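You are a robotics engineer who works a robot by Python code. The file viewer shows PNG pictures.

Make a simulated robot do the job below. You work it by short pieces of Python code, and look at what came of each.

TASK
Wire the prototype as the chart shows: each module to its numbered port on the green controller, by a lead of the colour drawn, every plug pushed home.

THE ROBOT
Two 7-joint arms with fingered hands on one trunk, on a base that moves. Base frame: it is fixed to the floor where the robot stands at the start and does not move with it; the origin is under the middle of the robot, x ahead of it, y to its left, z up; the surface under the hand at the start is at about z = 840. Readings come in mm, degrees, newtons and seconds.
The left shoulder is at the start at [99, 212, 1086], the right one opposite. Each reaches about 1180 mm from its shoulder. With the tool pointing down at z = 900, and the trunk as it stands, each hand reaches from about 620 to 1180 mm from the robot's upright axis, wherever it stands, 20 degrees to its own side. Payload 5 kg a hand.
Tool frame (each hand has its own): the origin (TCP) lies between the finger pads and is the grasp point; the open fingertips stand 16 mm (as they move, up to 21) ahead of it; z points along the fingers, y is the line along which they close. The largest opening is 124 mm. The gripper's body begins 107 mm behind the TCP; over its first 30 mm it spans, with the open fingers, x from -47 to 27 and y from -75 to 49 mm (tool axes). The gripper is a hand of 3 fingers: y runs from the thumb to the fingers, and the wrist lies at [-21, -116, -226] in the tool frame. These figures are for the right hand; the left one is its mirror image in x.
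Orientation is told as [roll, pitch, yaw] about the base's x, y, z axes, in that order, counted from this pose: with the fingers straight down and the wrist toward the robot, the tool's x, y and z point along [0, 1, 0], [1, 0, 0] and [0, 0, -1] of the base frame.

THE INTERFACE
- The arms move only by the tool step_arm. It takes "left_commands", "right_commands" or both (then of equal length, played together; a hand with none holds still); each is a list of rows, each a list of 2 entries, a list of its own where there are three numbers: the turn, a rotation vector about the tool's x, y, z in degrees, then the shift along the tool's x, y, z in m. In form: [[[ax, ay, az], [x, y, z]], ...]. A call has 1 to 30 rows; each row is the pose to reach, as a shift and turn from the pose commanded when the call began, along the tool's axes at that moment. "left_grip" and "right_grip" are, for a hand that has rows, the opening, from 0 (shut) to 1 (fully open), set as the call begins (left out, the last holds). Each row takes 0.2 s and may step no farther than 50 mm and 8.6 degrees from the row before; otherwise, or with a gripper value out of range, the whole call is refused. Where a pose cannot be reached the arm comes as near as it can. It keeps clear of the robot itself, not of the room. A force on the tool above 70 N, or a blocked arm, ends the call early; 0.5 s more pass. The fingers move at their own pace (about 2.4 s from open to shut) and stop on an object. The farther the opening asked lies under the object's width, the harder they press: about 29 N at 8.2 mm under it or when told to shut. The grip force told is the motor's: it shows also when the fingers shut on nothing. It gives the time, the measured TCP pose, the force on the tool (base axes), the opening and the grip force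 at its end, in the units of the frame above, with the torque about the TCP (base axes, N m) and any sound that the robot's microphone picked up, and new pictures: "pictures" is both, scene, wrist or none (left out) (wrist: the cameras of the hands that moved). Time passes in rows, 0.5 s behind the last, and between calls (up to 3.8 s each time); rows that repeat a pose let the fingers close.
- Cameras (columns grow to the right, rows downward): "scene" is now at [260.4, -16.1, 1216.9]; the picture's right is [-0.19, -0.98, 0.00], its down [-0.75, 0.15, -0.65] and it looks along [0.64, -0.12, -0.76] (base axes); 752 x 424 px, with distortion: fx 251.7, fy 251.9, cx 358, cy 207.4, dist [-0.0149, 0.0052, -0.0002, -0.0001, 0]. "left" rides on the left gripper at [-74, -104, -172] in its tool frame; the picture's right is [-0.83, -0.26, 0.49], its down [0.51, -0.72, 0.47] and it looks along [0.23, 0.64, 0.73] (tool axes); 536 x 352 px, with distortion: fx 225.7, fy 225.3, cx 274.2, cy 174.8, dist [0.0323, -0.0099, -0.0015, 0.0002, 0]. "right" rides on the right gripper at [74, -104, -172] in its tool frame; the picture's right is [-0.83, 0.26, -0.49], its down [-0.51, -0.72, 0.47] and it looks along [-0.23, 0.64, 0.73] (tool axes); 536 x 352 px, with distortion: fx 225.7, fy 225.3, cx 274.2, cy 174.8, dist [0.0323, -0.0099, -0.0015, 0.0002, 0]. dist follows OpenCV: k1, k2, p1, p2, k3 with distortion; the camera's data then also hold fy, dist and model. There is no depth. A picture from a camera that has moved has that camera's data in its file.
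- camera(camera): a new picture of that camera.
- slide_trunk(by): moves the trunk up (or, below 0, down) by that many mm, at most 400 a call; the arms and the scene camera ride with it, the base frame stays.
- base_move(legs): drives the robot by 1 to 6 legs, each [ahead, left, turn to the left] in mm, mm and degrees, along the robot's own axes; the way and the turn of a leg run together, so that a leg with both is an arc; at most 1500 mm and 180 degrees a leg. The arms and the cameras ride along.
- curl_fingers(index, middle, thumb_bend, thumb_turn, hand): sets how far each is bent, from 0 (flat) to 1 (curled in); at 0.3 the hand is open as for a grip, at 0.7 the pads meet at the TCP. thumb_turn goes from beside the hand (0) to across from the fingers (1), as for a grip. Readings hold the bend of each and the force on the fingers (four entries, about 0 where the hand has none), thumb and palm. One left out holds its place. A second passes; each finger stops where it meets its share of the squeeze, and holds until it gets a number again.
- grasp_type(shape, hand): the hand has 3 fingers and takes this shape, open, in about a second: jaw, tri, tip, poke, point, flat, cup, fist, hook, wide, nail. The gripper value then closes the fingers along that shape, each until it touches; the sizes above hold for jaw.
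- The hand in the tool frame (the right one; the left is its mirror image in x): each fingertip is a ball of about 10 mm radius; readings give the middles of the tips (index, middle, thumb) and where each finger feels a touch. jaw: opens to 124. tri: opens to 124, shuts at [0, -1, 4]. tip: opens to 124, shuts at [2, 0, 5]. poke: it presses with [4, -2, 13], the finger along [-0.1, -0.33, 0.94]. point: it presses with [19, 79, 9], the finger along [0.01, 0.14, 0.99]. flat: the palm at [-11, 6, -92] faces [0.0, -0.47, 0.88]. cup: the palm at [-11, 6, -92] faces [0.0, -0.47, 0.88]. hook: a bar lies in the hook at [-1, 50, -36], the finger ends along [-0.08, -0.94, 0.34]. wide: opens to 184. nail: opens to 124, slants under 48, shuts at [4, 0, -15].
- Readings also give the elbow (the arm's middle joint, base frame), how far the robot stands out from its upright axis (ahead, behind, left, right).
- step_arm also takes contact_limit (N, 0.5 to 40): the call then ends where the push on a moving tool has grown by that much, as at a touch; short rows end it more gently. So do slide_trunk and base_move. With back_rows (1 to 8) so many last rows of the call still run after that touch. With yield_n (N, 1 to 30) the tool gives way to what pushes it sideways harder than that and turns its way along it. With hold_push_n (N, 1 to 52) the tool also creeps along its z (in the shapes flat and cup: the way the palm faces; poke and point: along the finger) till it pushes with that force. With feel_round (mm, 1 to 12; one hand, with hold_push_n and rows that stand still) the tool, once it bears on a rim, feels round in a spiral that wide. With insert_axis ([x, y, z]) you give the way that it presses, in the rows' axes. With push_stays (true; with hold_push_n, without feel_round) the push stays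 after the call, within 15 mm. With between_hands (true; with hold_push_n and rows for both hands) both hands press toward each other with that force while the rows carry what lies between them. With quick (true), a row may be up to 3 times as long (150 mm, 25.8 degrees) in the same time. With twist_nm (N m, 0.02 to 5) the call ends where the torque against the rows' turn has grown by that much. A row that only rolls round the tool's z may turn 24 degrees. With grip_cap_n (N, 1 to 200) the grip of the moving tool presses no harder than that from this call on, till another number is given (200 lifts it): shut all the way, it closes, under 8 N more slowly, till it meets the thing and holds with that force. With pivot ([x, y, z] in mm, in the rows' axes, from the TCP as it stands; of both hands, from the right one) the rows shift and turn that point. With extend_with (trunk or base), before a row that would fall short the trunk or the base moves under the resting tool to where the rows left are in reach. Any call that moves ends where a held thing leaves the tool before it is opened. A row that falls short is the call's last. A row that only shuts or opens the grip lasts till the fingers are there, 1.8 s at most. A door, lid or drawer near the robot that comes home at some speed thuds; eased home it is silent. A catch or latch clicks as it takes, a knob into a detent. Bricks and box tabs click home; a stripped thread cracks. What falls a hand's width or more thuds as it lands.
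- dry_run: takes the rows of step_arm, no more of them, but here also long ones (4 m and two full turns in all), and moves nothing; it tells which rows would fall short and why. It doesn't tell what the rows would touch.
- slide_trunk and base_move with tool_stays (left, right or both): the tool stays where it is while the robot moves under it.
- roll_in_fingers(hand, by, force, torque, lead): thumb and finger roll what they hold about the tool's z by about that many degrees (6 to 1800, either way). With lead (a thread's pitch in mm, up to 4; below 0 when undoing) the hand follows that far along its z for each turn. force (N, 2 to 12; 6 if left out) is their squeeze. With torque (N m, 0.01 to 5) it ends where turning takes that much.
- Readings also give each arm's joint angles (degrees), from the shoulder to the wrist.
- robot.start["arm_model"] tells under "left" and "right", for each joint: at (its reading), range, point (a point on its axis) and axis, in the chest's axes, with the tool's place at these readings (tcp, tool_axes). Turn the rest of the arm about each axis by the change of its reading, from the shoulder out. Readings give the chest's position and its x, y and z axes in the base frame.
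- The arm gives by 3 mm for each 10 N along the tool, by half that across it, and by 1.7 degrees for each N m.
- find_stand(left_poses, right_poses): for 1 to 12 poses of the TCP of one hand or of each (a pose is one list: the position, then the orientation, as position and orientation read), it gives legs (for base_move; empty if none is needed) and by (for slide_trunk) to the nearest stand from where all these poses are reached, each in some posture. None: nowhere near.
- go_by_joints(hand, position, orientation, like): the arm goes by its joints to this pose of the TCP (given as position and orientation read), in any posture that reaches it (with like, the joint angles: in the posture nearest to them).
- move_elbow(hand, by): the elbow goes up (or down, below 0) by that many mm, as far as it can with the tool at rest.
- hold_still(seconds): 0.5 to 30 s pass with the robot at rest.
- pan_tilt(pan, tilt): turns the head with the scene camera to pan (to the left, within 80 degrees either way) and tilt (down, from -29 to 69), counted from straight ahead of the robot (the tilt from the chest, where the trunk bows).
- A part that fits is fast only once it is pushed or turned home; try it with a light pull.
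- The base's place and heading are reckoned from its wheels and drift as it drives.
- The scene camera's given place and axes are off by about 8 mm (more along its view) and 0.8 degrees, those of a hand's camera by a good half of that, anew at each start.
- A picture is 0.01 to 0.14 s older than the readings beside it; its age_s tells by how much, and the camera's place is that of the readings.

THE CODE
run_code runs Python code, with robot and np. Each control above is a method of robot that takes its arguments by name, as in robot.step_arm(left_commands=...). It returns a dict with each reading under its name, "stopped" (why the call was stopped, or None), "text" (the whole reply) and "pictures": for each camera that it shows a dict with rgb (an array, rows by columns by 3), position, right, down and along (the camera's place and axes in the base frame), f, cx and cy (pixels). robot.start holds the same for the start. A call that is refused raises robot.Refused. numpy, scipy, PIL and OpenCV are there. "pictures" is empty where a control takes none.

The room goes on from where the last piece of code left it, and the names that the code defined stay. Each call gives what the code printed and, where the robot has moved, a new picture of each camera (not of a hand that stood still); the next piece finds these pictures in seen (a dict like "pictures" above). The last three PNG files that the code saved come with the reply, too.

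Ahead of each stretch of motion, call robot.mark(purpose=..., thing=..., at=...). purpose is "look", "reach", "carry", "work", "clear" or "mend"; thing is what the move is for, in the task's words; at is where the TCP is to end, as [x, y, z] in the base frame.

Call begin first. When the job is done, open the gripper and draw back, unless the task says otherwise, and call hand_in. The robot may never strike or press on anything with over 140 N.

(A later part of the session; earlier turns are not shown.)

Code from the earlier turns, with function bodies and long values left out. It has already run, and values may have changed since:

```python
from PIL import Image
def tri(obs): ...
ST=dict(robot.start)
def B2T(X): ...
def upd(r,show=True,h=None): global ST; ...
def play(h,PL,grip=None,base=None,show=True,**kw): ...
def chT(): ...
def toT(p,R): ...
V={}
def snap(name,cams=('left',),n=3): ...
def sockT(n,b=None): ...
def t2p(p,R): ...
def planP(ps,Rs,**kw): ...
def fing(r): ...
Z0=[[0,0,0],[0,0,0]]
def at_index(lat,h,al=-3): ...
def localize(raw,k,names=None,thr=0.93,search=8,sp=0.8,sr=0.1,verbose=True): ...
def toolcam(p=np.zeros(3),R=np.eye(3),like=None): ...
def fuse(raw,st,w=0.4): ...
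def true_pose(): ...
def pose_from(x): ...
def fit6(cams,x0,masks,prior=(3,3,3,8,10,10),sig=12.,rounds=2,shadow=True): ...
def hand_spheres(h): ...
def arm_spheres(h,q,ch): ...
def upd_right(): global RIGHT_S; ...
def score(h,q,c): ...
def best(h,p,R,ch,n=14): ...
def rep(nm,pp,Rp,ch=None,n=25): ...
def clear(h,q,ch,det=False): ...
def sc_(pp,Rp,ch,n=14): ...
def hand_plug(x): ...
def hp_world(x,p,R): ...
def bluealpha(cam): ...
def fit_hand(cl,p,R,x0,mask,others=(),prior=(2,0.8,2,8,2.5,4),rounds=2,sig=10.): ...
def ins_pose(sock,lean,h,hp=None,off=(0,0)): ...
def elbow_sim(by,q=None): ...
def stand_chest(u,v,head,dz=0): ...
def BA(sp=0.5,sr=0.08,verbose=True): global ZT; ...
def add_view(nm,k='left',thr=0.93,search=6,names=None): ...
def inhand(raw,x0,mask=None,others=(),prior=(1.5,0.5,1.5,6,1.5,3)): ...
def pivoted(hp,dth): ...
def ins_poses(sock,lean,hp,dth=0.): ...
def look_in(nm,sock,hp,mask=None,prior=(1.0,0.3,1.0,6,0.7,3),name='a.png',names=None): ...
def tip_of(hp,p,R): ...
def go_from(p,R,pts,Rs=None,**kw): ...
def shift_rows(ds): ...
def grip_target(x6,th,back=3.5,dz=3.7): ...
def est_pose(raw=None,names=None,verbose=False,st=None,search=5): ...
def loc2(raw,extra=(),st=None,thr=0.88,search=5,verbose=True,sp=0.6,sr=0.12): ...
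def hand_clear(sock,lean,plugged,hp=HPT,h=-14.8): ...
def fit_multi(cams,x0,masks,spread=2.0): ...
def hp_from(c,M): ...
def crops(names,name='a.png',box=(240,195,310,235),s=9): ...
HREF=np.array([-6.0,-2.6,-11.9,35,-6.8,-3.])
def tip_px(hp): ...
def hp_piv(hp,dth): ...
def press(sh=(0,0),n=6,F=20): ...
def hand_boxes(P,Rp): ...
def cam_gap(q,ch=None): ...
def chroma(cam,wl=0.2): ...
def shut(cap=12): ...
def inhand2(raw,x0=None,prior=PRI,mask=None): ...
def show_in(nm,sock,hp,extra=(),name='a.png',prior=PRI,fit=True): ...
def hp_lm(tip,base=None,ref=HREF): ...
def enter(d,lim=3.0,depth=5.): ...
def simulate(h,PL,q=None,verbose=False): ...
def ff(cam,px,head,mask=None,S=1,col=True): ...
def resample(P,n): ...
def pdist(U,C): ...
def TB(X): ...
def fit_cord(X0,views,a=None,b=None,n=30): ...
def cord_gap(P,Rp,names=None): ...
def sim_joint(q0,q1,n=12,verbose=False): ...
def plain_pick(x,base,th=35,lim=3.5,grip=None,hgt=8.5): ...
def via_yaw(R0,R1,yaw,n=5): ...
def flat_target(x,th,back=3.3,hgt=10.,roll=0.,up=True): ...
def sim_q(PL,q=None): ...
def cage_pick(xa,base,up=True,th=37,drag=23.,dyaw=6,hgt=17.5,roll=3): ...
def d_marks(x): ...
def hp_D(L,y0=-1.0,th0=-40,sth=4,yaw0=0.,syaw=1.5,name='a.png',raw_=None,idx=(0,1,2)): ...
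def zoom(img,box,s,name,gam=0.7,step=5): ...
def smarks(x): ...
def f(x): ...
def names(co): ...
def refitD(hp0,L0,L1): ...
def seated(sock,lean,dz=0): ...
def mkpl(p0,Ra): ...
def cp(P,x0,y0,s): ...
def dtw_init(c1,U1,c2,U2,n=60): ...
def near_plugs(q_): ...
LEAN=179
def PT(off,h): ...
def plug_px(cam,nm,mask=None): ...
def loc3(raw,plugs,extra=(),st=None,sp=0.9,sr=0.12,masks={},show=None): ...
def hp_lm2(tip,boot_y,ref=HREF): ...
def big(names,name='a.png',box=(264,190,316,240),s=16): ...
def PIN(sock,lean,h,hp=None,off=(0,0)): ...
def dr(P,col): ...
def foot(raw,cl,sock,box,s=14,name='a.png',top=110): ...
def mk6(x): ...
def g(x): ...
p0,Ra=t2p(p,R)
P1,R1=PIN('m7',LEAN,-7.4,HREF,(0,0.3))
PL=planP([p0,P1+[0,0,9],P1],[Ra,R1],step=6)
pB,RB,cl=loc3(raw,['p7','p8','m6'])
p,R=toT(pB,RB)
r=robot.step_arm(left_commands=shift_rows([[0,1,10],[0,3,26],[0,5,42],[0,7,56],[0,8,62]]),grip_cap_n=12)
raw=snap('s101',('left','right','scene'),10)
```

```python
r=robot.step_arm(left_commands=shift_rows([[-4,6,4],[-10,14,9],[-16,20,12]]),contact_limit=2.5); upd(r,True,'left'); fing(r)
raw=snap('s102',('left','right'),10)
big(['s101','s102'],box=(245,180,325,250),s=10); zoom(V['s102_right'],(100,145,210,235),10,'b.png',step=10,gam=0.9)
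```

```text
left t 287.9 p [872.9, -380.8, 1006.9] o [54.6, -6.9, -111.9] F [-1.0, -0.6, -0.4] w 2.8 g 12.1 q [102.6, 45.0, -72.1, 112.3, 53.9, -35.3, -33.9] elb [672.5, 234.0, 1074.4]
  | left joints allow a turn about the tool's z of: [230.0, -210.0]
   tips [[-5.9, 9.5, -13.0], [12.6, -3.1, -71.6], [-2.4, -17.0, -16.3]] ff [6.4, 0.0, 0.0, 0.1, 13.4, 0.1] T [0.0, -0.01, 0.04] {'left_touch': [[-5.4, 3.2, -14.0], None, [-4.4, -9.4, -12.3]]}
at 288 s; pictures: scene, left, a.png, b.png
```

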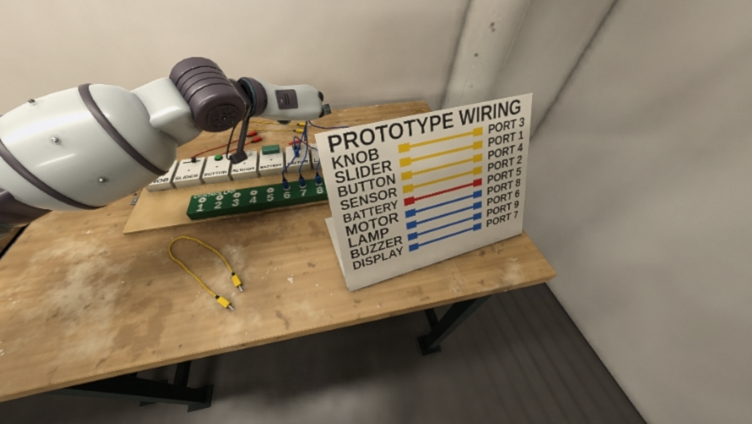

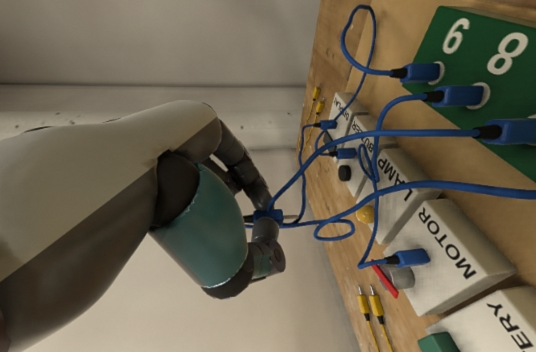

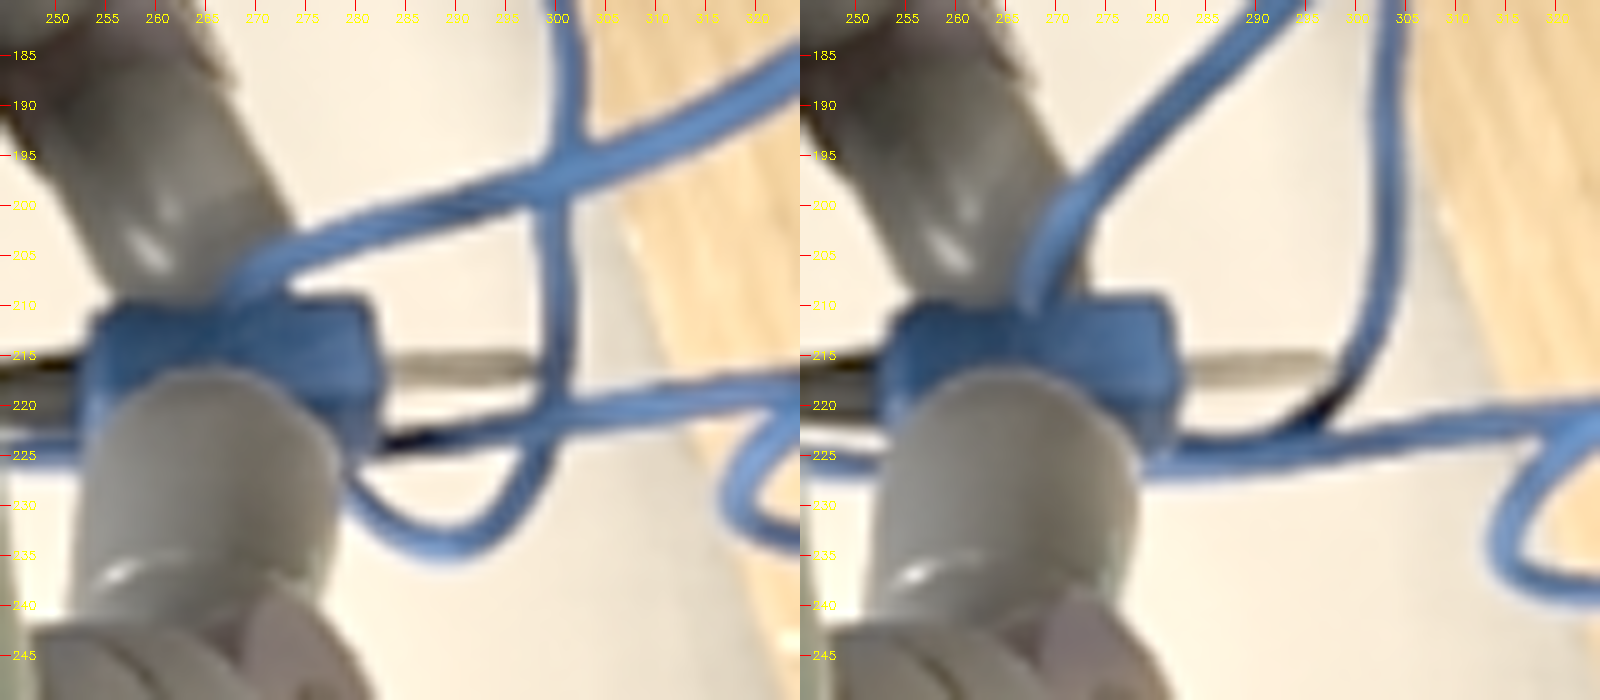

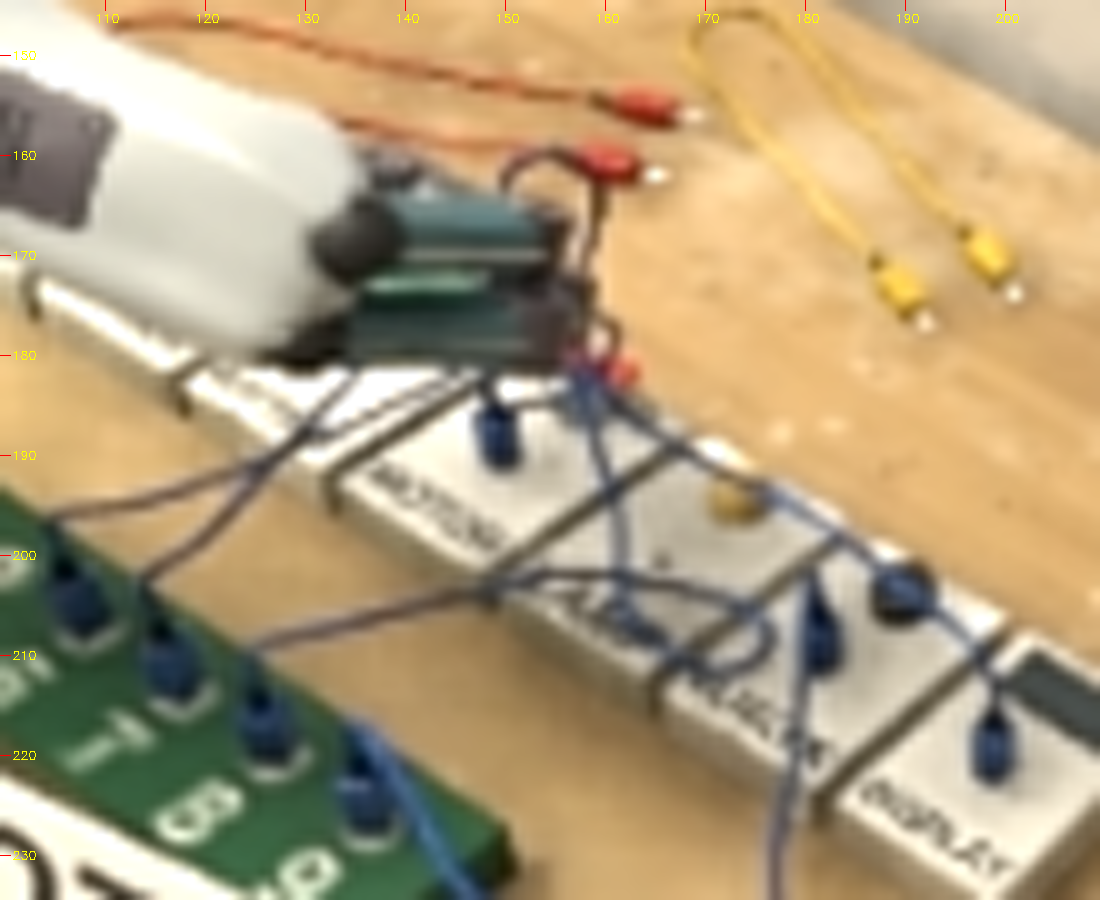

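```python
pB,RB,cl=loc3(V['s102_left'],['p8','p9','m6']); p,R=toT(pB,RB)
HP=hp_lm2((297.6,216.0),219.0); print((tip_of(HP,p,R)-sockT('m7')).round(1))
p0,Ra=t2p(p,R); P1,R1=PIN('m7',LEAN,26,HP,(-6,1))
PL=planP([p0,p0+[-6,-8,-30],P1+[-6,3,22],P1],[Ra,R1],step=16); simulate('left',PL)
robot.mark(purpose='mend',thing='blue plug back to the LAMP',at=PL[-1][0].round().tolist())
r=play('left',PL,base=(pB,RB)); fing(r)
raw=snap('s103',('left','right'),12)
zoom(raw,(235,140,365,270),8,'a.png',step=10,gam=0.6); zoom(V['s103_right'],(125,165,205,235),14,'b.png',step=10,gam=0.9)
```

```text
n [ 0.9   1.72  0.05 -0.05  0.03  0.06] {'p8': [-0.6, -0.3], 'p9': [0.2, -0.2], 'm6': [0.1, 0.2]}
lm2 [-1.3 -0.5  3.5 -1.6] [ -4.4  -4.  -12.2  38.5  -7.   -3. ] [-0.  -0.1 -0.2 -0.7  0.6 -1.6]
[-14.8  30.1 102.5]
n 7 q_end [ 98.  41. -74. 107.  51. -33. -34.] elbowT [-252.  378. 1041.] err 0.0002 margin 32 cam 99 jump 1 {'chart': 86, 'table': 104, 'boxes': 45, 'feat': 32, 'plugs': 21}
left t 289.8 p [873.2, -411.6, 930.2] o [51.6, -7.0, -111.5] F [0.1, -0.9, -0.4] w 2.6 g 11.6 q [98.6, 40.7, -74.6, 107.5, 50.0, -33.0, -32.7] elb [672.1, 203.8, 1044.9]
  | left joints allow a turn about the tool's z of: [230.0, -220.0]
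   tips [[-5.9, 9.5, -13.0], [12.6, -3.1, -71.6], [-2.4, -17.0, -16.3]] ff [7.2, 0.2, 0.1, 0.1, 13.4, 0.0] T [0.03, 0.01, -0.04] {'left_touch': [[-5.3, 3.4, -13.2], None, [-3.7, -9.3, -12.5]]}
at 291 s; pictures: scene, left, a.png, b.png
```

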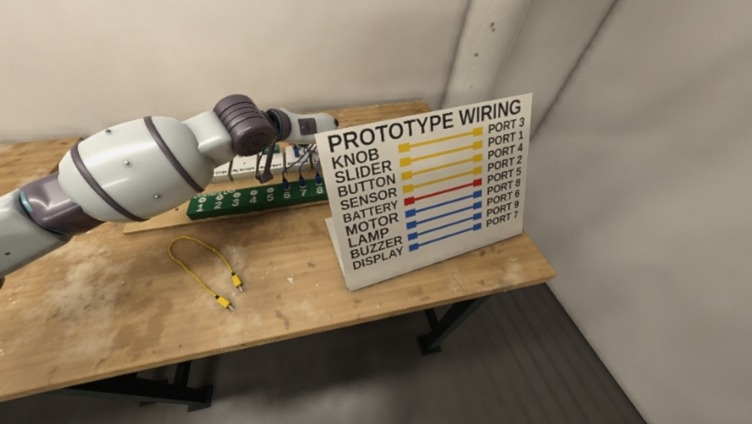

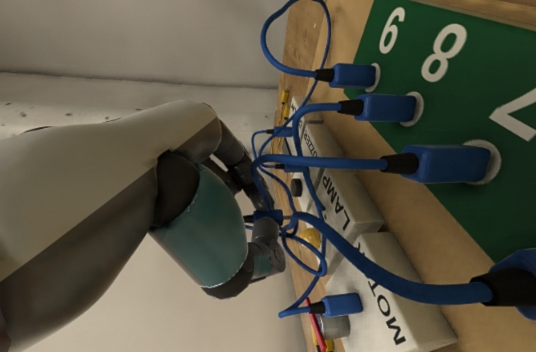

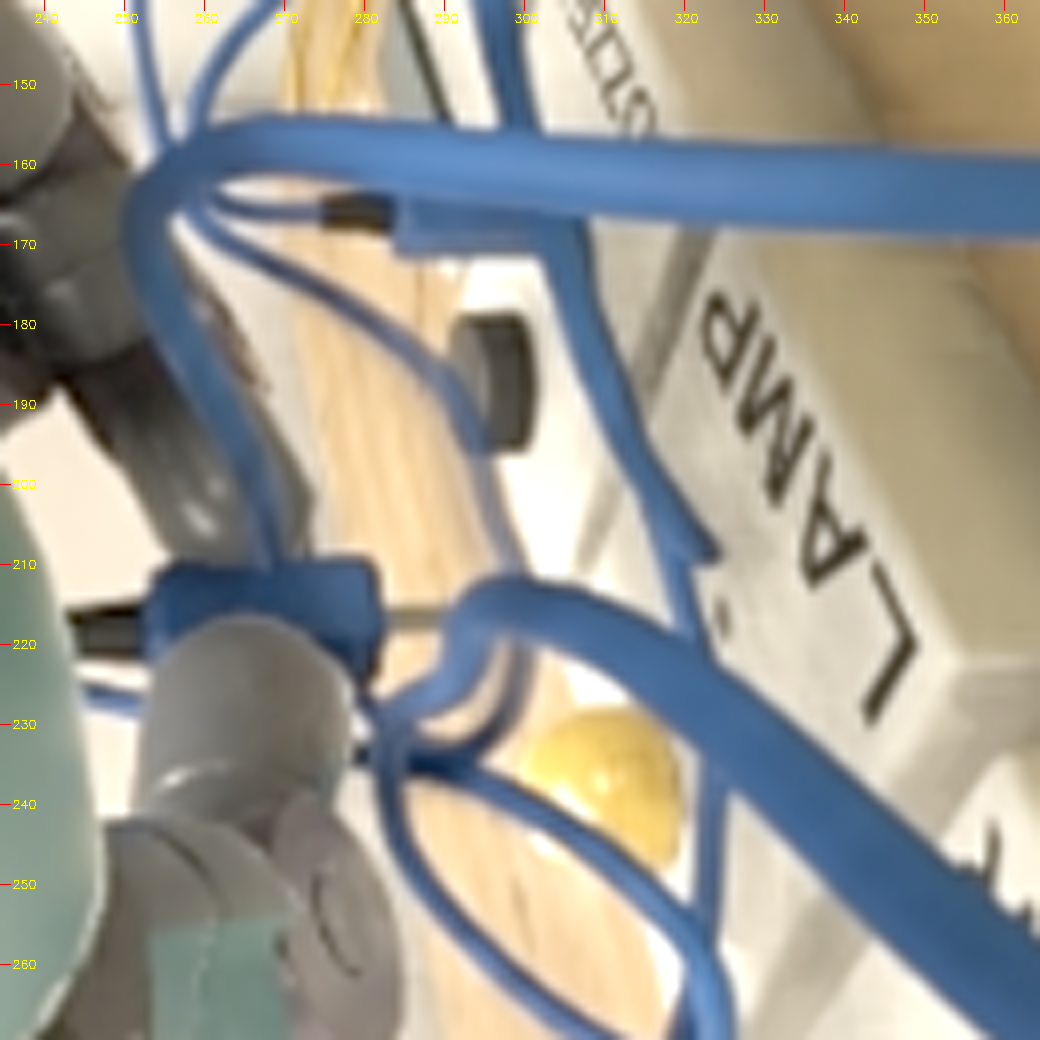

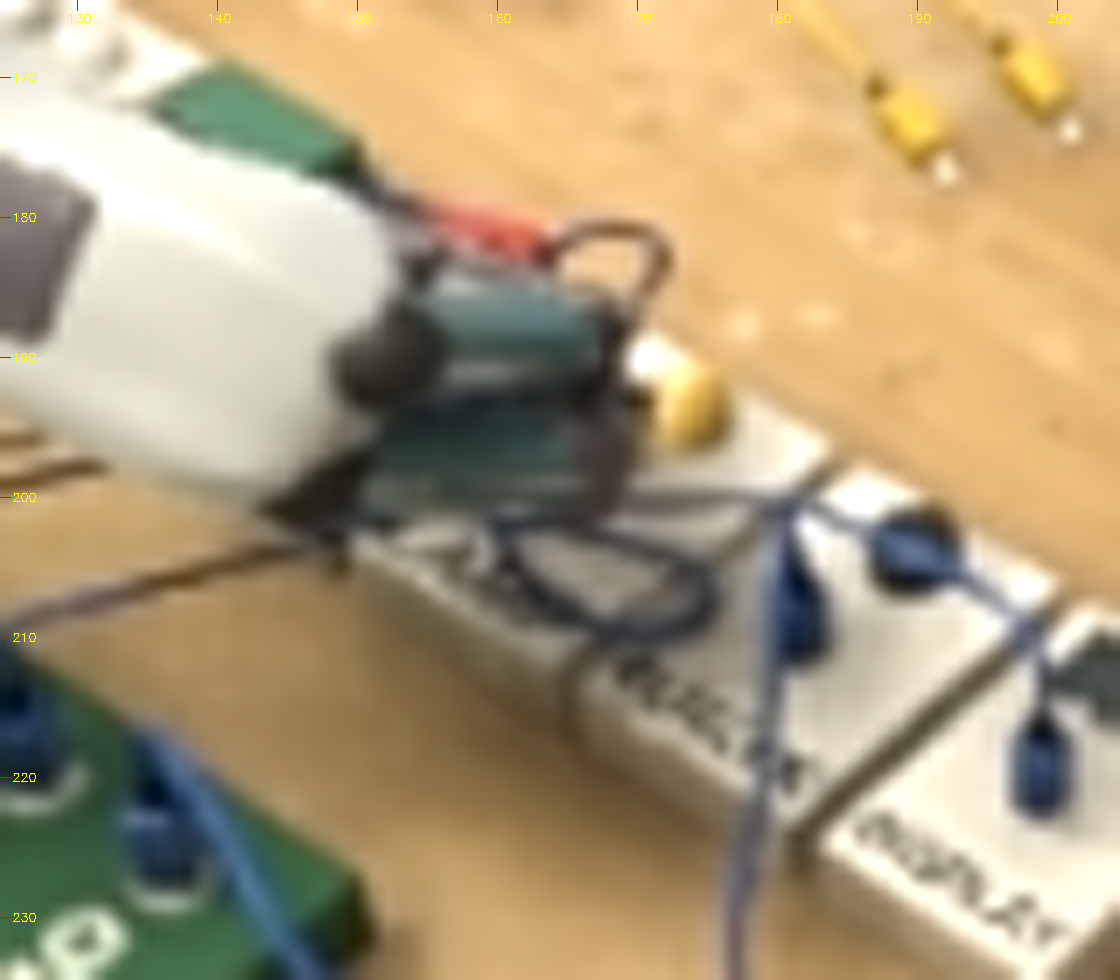

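```python
pB,RB,cl=loc3(V['s103_left'],['p7','p8','m6'],extra=[('m7',np.array([324.7,216.4]))]); p,R=toT(pB,RB)
d=tip_of(HP,p,R)-sockT('m7'); print(d.round(1))
r=robot.step_arm(left_commands=shift_rows([[-d[0]*.6,-d[1],-5],[-d[0],-d[1],-12],[-d[0],-d[1],-d[2]+7],[-d[0],-d[1],-d[2]+3]]),contact_limit=3.5); upd(r,True,'left'); fing(r)
raw=snap('s104',('left','right'),16)
pB,RB,cl=loc3(raw,['p7','p8','p9']); p,R=toT(pB,RB); print((tip_of(HP,p,R)-sockT('m7')).round(1))
foot(raw,cl,'m7',(250,180,320,260),12); zoom(V['s104_right'],(135,175,200,225),13,'b.png',step=10,gam=0.9)
```

```text
n [ 0.55  1.42 -0.4  -0.09 -0.03  0.05] {'p7': [0.1, 0.3], 'p8': [-1.2, -0.2], 'm6': [-0.2, 0.4], 'm7h': [0.4, -0.5]}
[-5.5  1.2 27. ]
left t 294.0 p [877.5, -413.2, 905.6] o [51.5, -6.9, -111.6] F [-0.4, -0.4, 0.4] w 2.6 g 12.2 q [96.8, 40.0, -75.1, 105.8, 48.7, -31.3, -33.3] elb [669.4, 201.4, 1027.3]
  | left joints allow a turn about the tool's z of: [230.0, -230.0]
   tips [[-5.9, 9.5, -13.0], [12.6, -3.1, -71.6], [-2.4, -17.0, -16.3]] ff [7.0, 0.0, 0.0, 0.0, 13.6, 0.0] T [0.02, 0.01, -0.01] {'left_touch': [[-5.6, 2.4, -13.7], None, [-3.6, -9.2, -11.4]]}
n [ 0.35  1.49  0.32 -0.04  0.01  0.02] {'p7': [0.4, -0.2], 'p8': [-0.7, -0.4], 'p9': [0.1, -0.1]}
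[-0.3 -1.1  1.6]
at 294 s; pictures: scene, left, a.png, b.png
```

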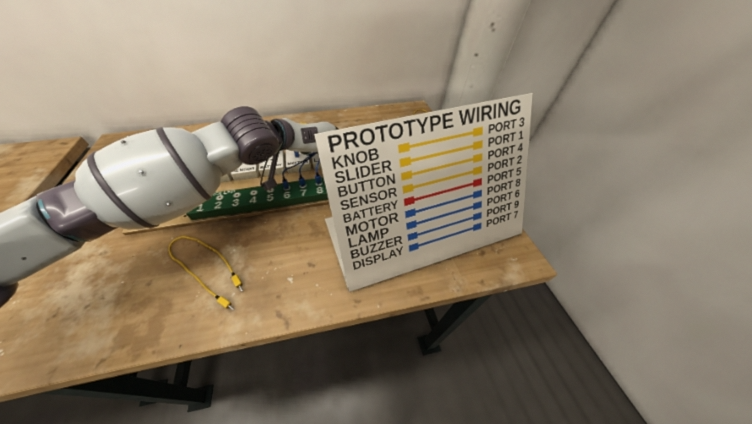

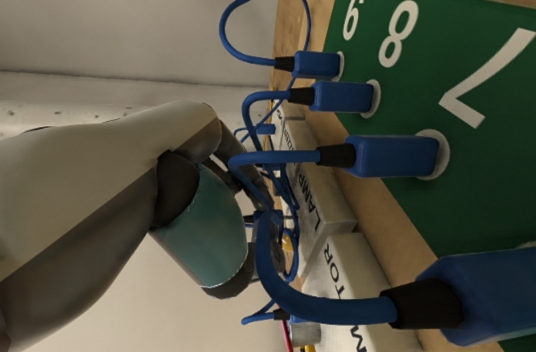

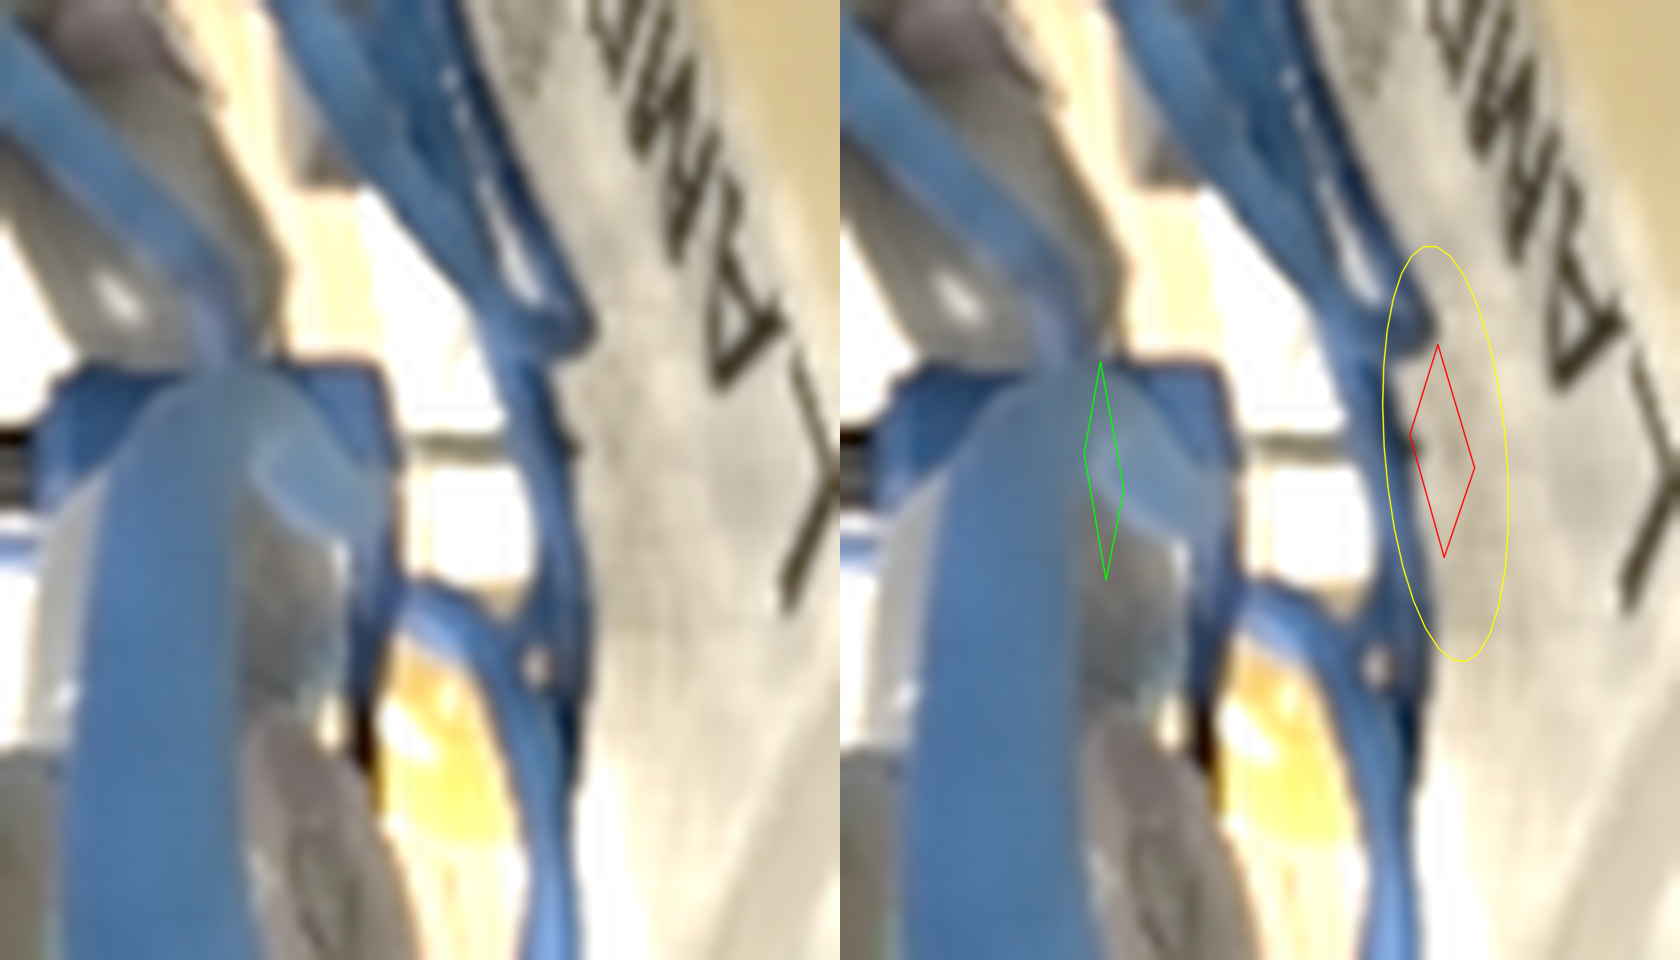

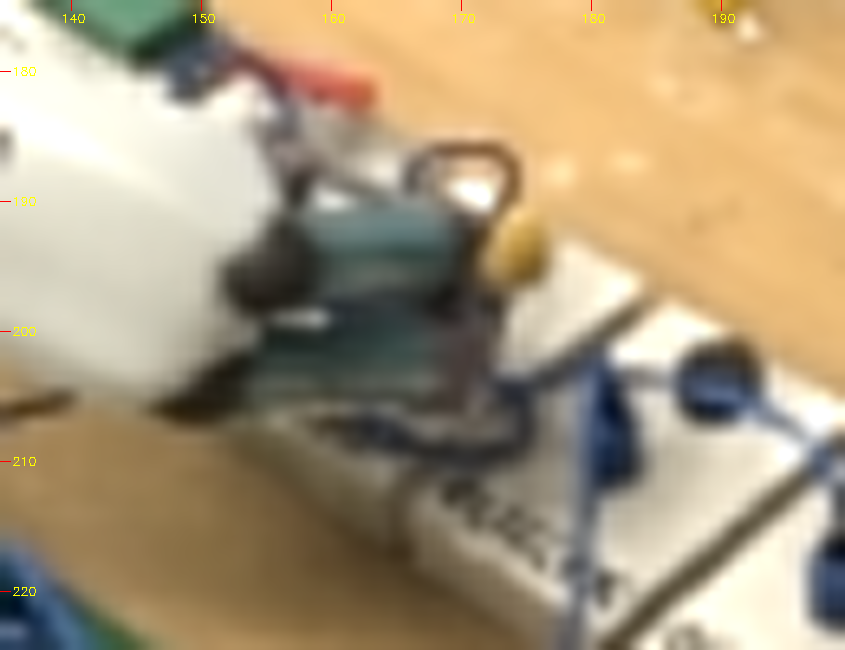

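```python
cl101=loc3(V['s101_left'],['p8','p9','m6'],st=V['s101_st'])[2]; cr=localize(V['s101_right'],'right',thr=0.8)
Ll_=cp([(845,1015),(880,940),(915,850),(935,750),(943,640),(935,540),(915,440),(895,330),(860,240),(840,210)],225,110,6)
Rr=resample(cp([(650,455),(668,520),(682,580),(685,640),(700,690),(750,730),(800,742),(845,715)],100,145,11),200)
for u in resample(Ll_,14):
    T=[tri([(cl101,u),(cr,w)]) for w in Rr]; e=np.array([np.abs(t[1]).sum() for t in T]); i=e.argmin(); print(u.round(),(B2T(T[i][0])-sockT('m7')).round(1),e[i].round(1),i)
a1=zoom(V['s101_right'],(150,188,182,216),24,None,gam=0.9); a2=zoom(V['s103_right'],(150,188,182,216),24,None,gam=0.9); Image.fromarray(np.concatenate([a1,a2],1)).save('a.png')
```

```text
n [ 1.14  1.32 -0.23 -0.01  0.03  0.07] {'p8': [-0.7, -0.4], 'p9': [0.1, -0.1], 'm6': [0.2, 0.2]}
right ['p3', 'p4', 'p5'] n [-0.04  0.21 -0.05 -0.04 -0.02 -0.04] rms 0.05
[365. 279.] [24.6 53.4 32.1] 20.0 0
[370. 269.] [21.8 50.2 30.2] 11.5 0
[374. 259.] [18.3 46.7 29. ] 2.9 0
[378. 249.] [14.4 41.1 25.5] 0.2 9
[380. 238.] [10.2 33.9 21.4] 0.0 23
[381. 228.] [ 5.6 26.3 17.9] 0.2 37
[382. 217.] [ 0.6 18.7 15.3] 0.0 50
[381. 206.] [-4.7 10.7 13.8] 0.2 63
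[380. 196.] [-10.9   3.4  13.9] 0.0 74
[378. 185.] [-17.2  -4.   14.7] 0.0 85
[376. 175.] [-23.2 -12.   14.9] 0.0 97
[374. 164.] [-28.5 -20.7  14.6] 0.0 110
[370. 154.] [-32.2 -31.2  14.9] 0.0 125
[365. 145.] [-33.1 -45.1  13.9] 0.0 146
at 294 s; pictures: a.png
```

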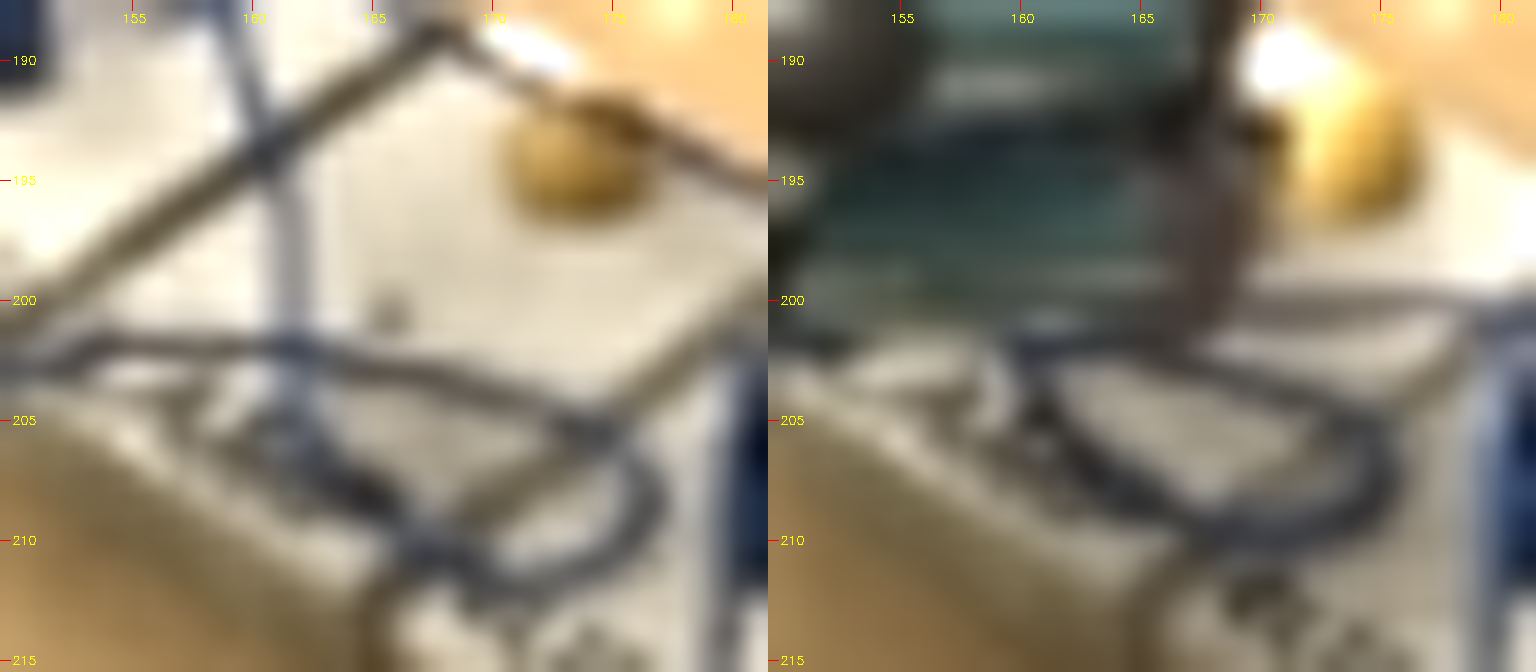

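```python
robot.mark(purpose='work',thing='blue plug into the LAMP',at=(np.array(ST['left_position'])-[0,0,9]).round().tolist())
r=robot.step_arm(left_commands=shift_rows([[0.3,0.7,-1],[0.3,0.7,-4.5],[0.3,0.7,-9]]),contact_limit=5); upd(r,True,'left'); fing(r)
raw=snap('s105',('left',),20)
pB,RB,cl=loc3(raw,['p7','p8','p9']); p,R=toT(pB,RB); print((tip_of(HP,p,R)-sockT('m7')).round(1))
foot(raw,cl,'m7',(250,185,310,255),14)
```

```text
left t 295.0 p [877.2, -412.5, 898.4] o [51.5, -7.0, -111.6] F [-0.4, -0.5, 2.2] w 2.6 g 11.5 q [96.3, 39.9, -75.1, 105.4, 48.4, -30.8, -33.5] elb [670.3, 199.9, 1027.2]
  | left joints allow a turn about the tool's z of: [230.0, -240.0]
   tips [[-5.9, 9.5, -13.0], [12.6, -3.1, -71.6], [-2.4, -17.0, -16.3]] ff [7.5, 0.0, 0.0, 0.1, 12.6, 0.1] T [0.01, 0.01, 0.01] {'left_touch': [[-5.2, 3.0, -14.0], None, [-3.5, -9.6, -12.9]]}
n [ 0.45  1.84  0.71 -0.06  0.02  0.02] {'p7': [0.6, 0.1], 'p8': [-0.7, -0.4], 'p9': [-0.1, -0.3]}
[-0.2 -0.6 -4.1]
at 295 s; pictures: scene, left, a.png
```

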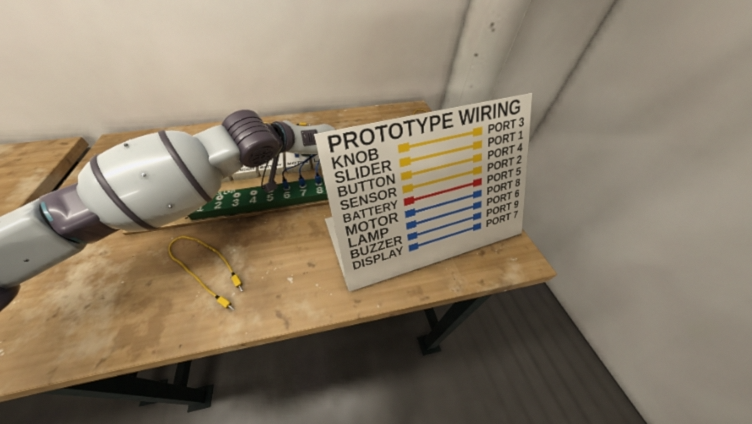

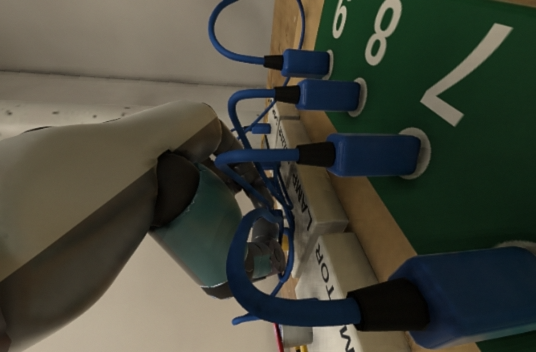

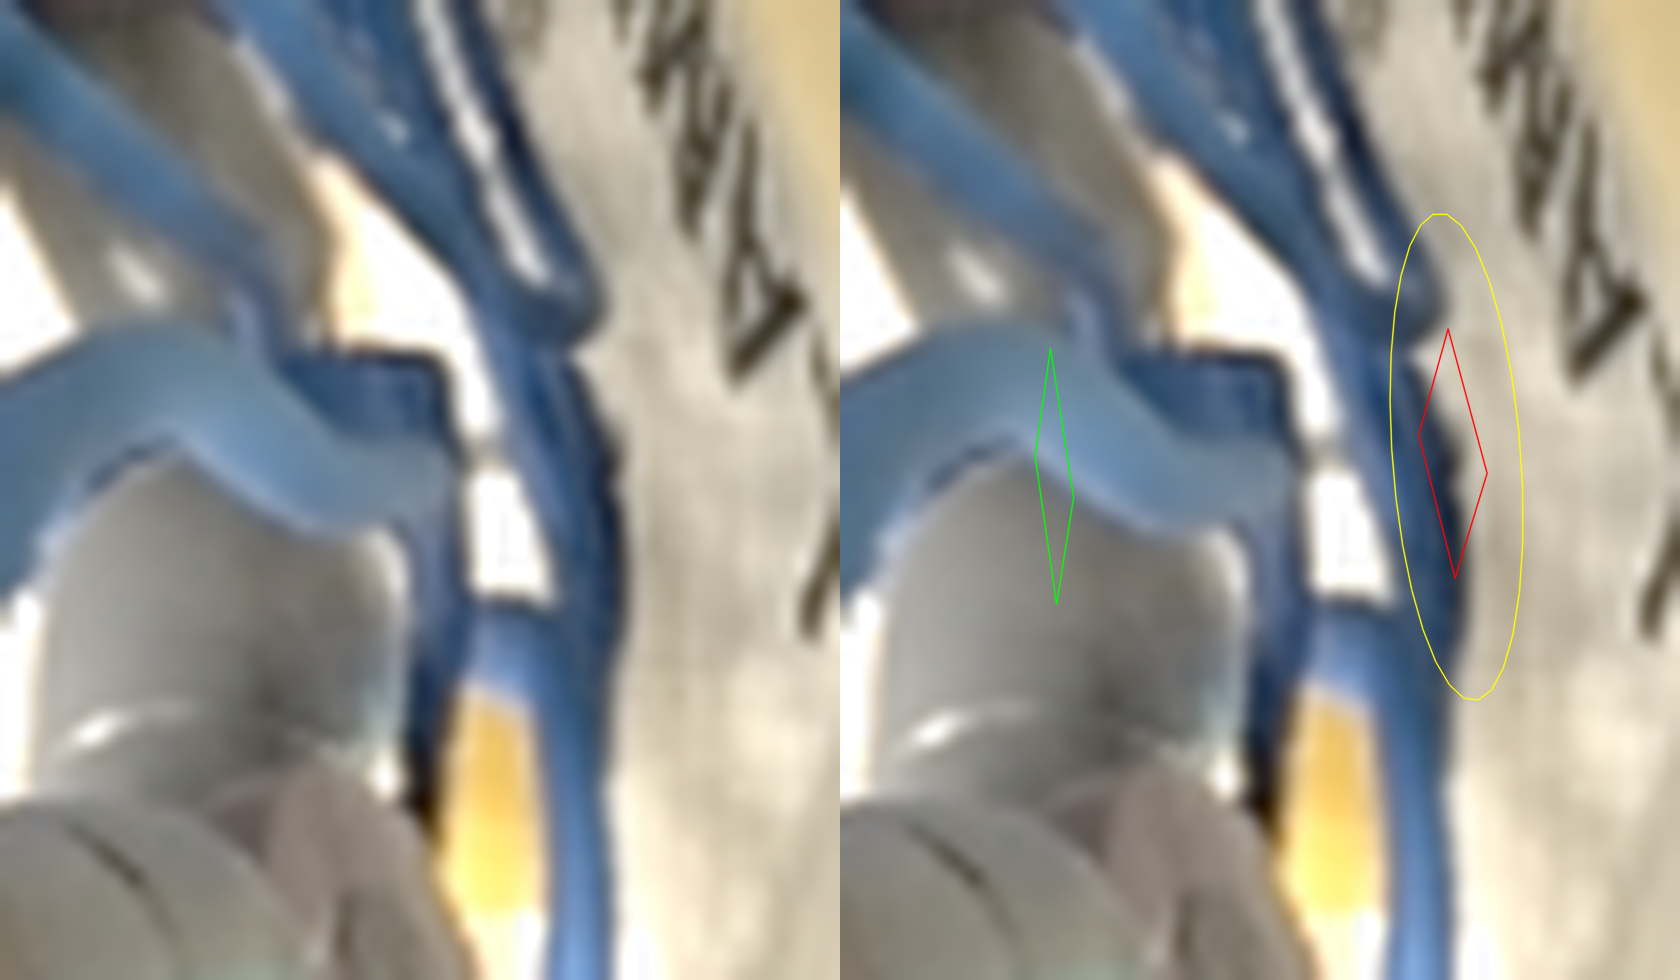

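```python
r=robot.step_arm(left_commands=shift_rows([[0,0.3,-1.5],[0,0.5,-3]]),contact_limit=7); upd(r,True,'left'); fing(r)
robot.mark(purpose='mend',thing='pinched DISPLAY cord, let go',at=(np.array(ST['left_position'])+[0,0,70]).round().tolist())
r=robot.step_arm(left_commands=[Z0],left_grip=22/124); upd(r,True,'left'); fing(r)
raw=snap('s106',('left',),10); pB,RB,cl=loc3(raw,['p7','p8','p9']); foot(raw,cl,'m7',(240,180,310,255),12,name='c.png')
r=robot.step_arm(left_commands=shift_rows([[-6,0,6],[-16,0,20],[-24,2,42],[-28,5,62],[-30,7,72]])); upd(r,True,'left'); fing(r)
raw=snap('s107',('left','right'),16)
zoom(raw,(270,140,410,280),7,'a.png',step=10,gam=0.6); zoom(V['s107_right'],(130,165,205,225),16,'b.png',step=10,gam=0.9)
```

```text
left t 295.7 p [879.0, -411.9, 897.9] o [51.5, -7.0, -111.6] F [0.0, -1.5, 2.1] w 2.6 g 11.9 q [96.1, 40.0, -75.1, 105.4, 48.3, -30.6, -33.5] elb [672.8, 198.7, 1024.5]
  | left joints allow a turn about the tool's z of: [230.0, -240.0]
   tips [[-5.9, 9.5, -13.0], [12.6, -3.1, -71.6], [-2.4, -17.0, -16.3]] ff [7.7, 0.0, 0.0, 0.1, 12.1, 0.0] T [-0.02, 0.02, 0.01] {'left_touch': [[-4.5, 3.0, -13.9], None, [-1.4, -8.9, -13.5]]}
left t 296.7 p [877.9, -412.1, 894.3] o [51.5, -7.0, -111.6] F [-0.1, -0.1, 0.0] w 23.3 g 0.0 q [96.0, 40.0, -75.2, 105.3, 48.2, -30.5, -33.5] elb [671.1, 202.6, 1023.1]
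  | left joints allow a turn about the tool's z of: [230.0, -240.0]
   tips [[-5.1, 21.6, -14.4], [12.8, -3.9, -56.2], [-3.2, -22.9, -16.0]] ff [0.0, 0.0, 0.1, 0.0, 0.0, 0.0] T [-0.01, 0.02, -0.01] {}
n [ 0.29  1.4   0.51 -0.04  0.01  0.01] {'p7': [0.5, 0.0], 'p8': [-0.7, -0.3], 'p9': [0.1, -0.2]}
left t 298.2 p [851.6, -397.3, 964.8] o [51.5, -6.9, -111.6] F [-0.4, -0.2, 0.3] w 23.8 g 0.1 q [100.0, 42.8, -73.1, 112.5, 50.4, -36.5, -30.2] elb [674.8, 223.0, 1055.1]
  | left joints allow a turn about the tool's z of: [230.0, -210.0]
   tips [[-4.9, 20.8, -14.0], [12.8, -3.9, -56.2], [-3.2, -22.9, -16.0]] ff [0.0, 0.1, 0.0, 0.0, 0.0, 0.0] T [-0.03, -0.01, -0.04] {}
at 298 s; pictures: scene, left, c.png, a.png, b.png
```

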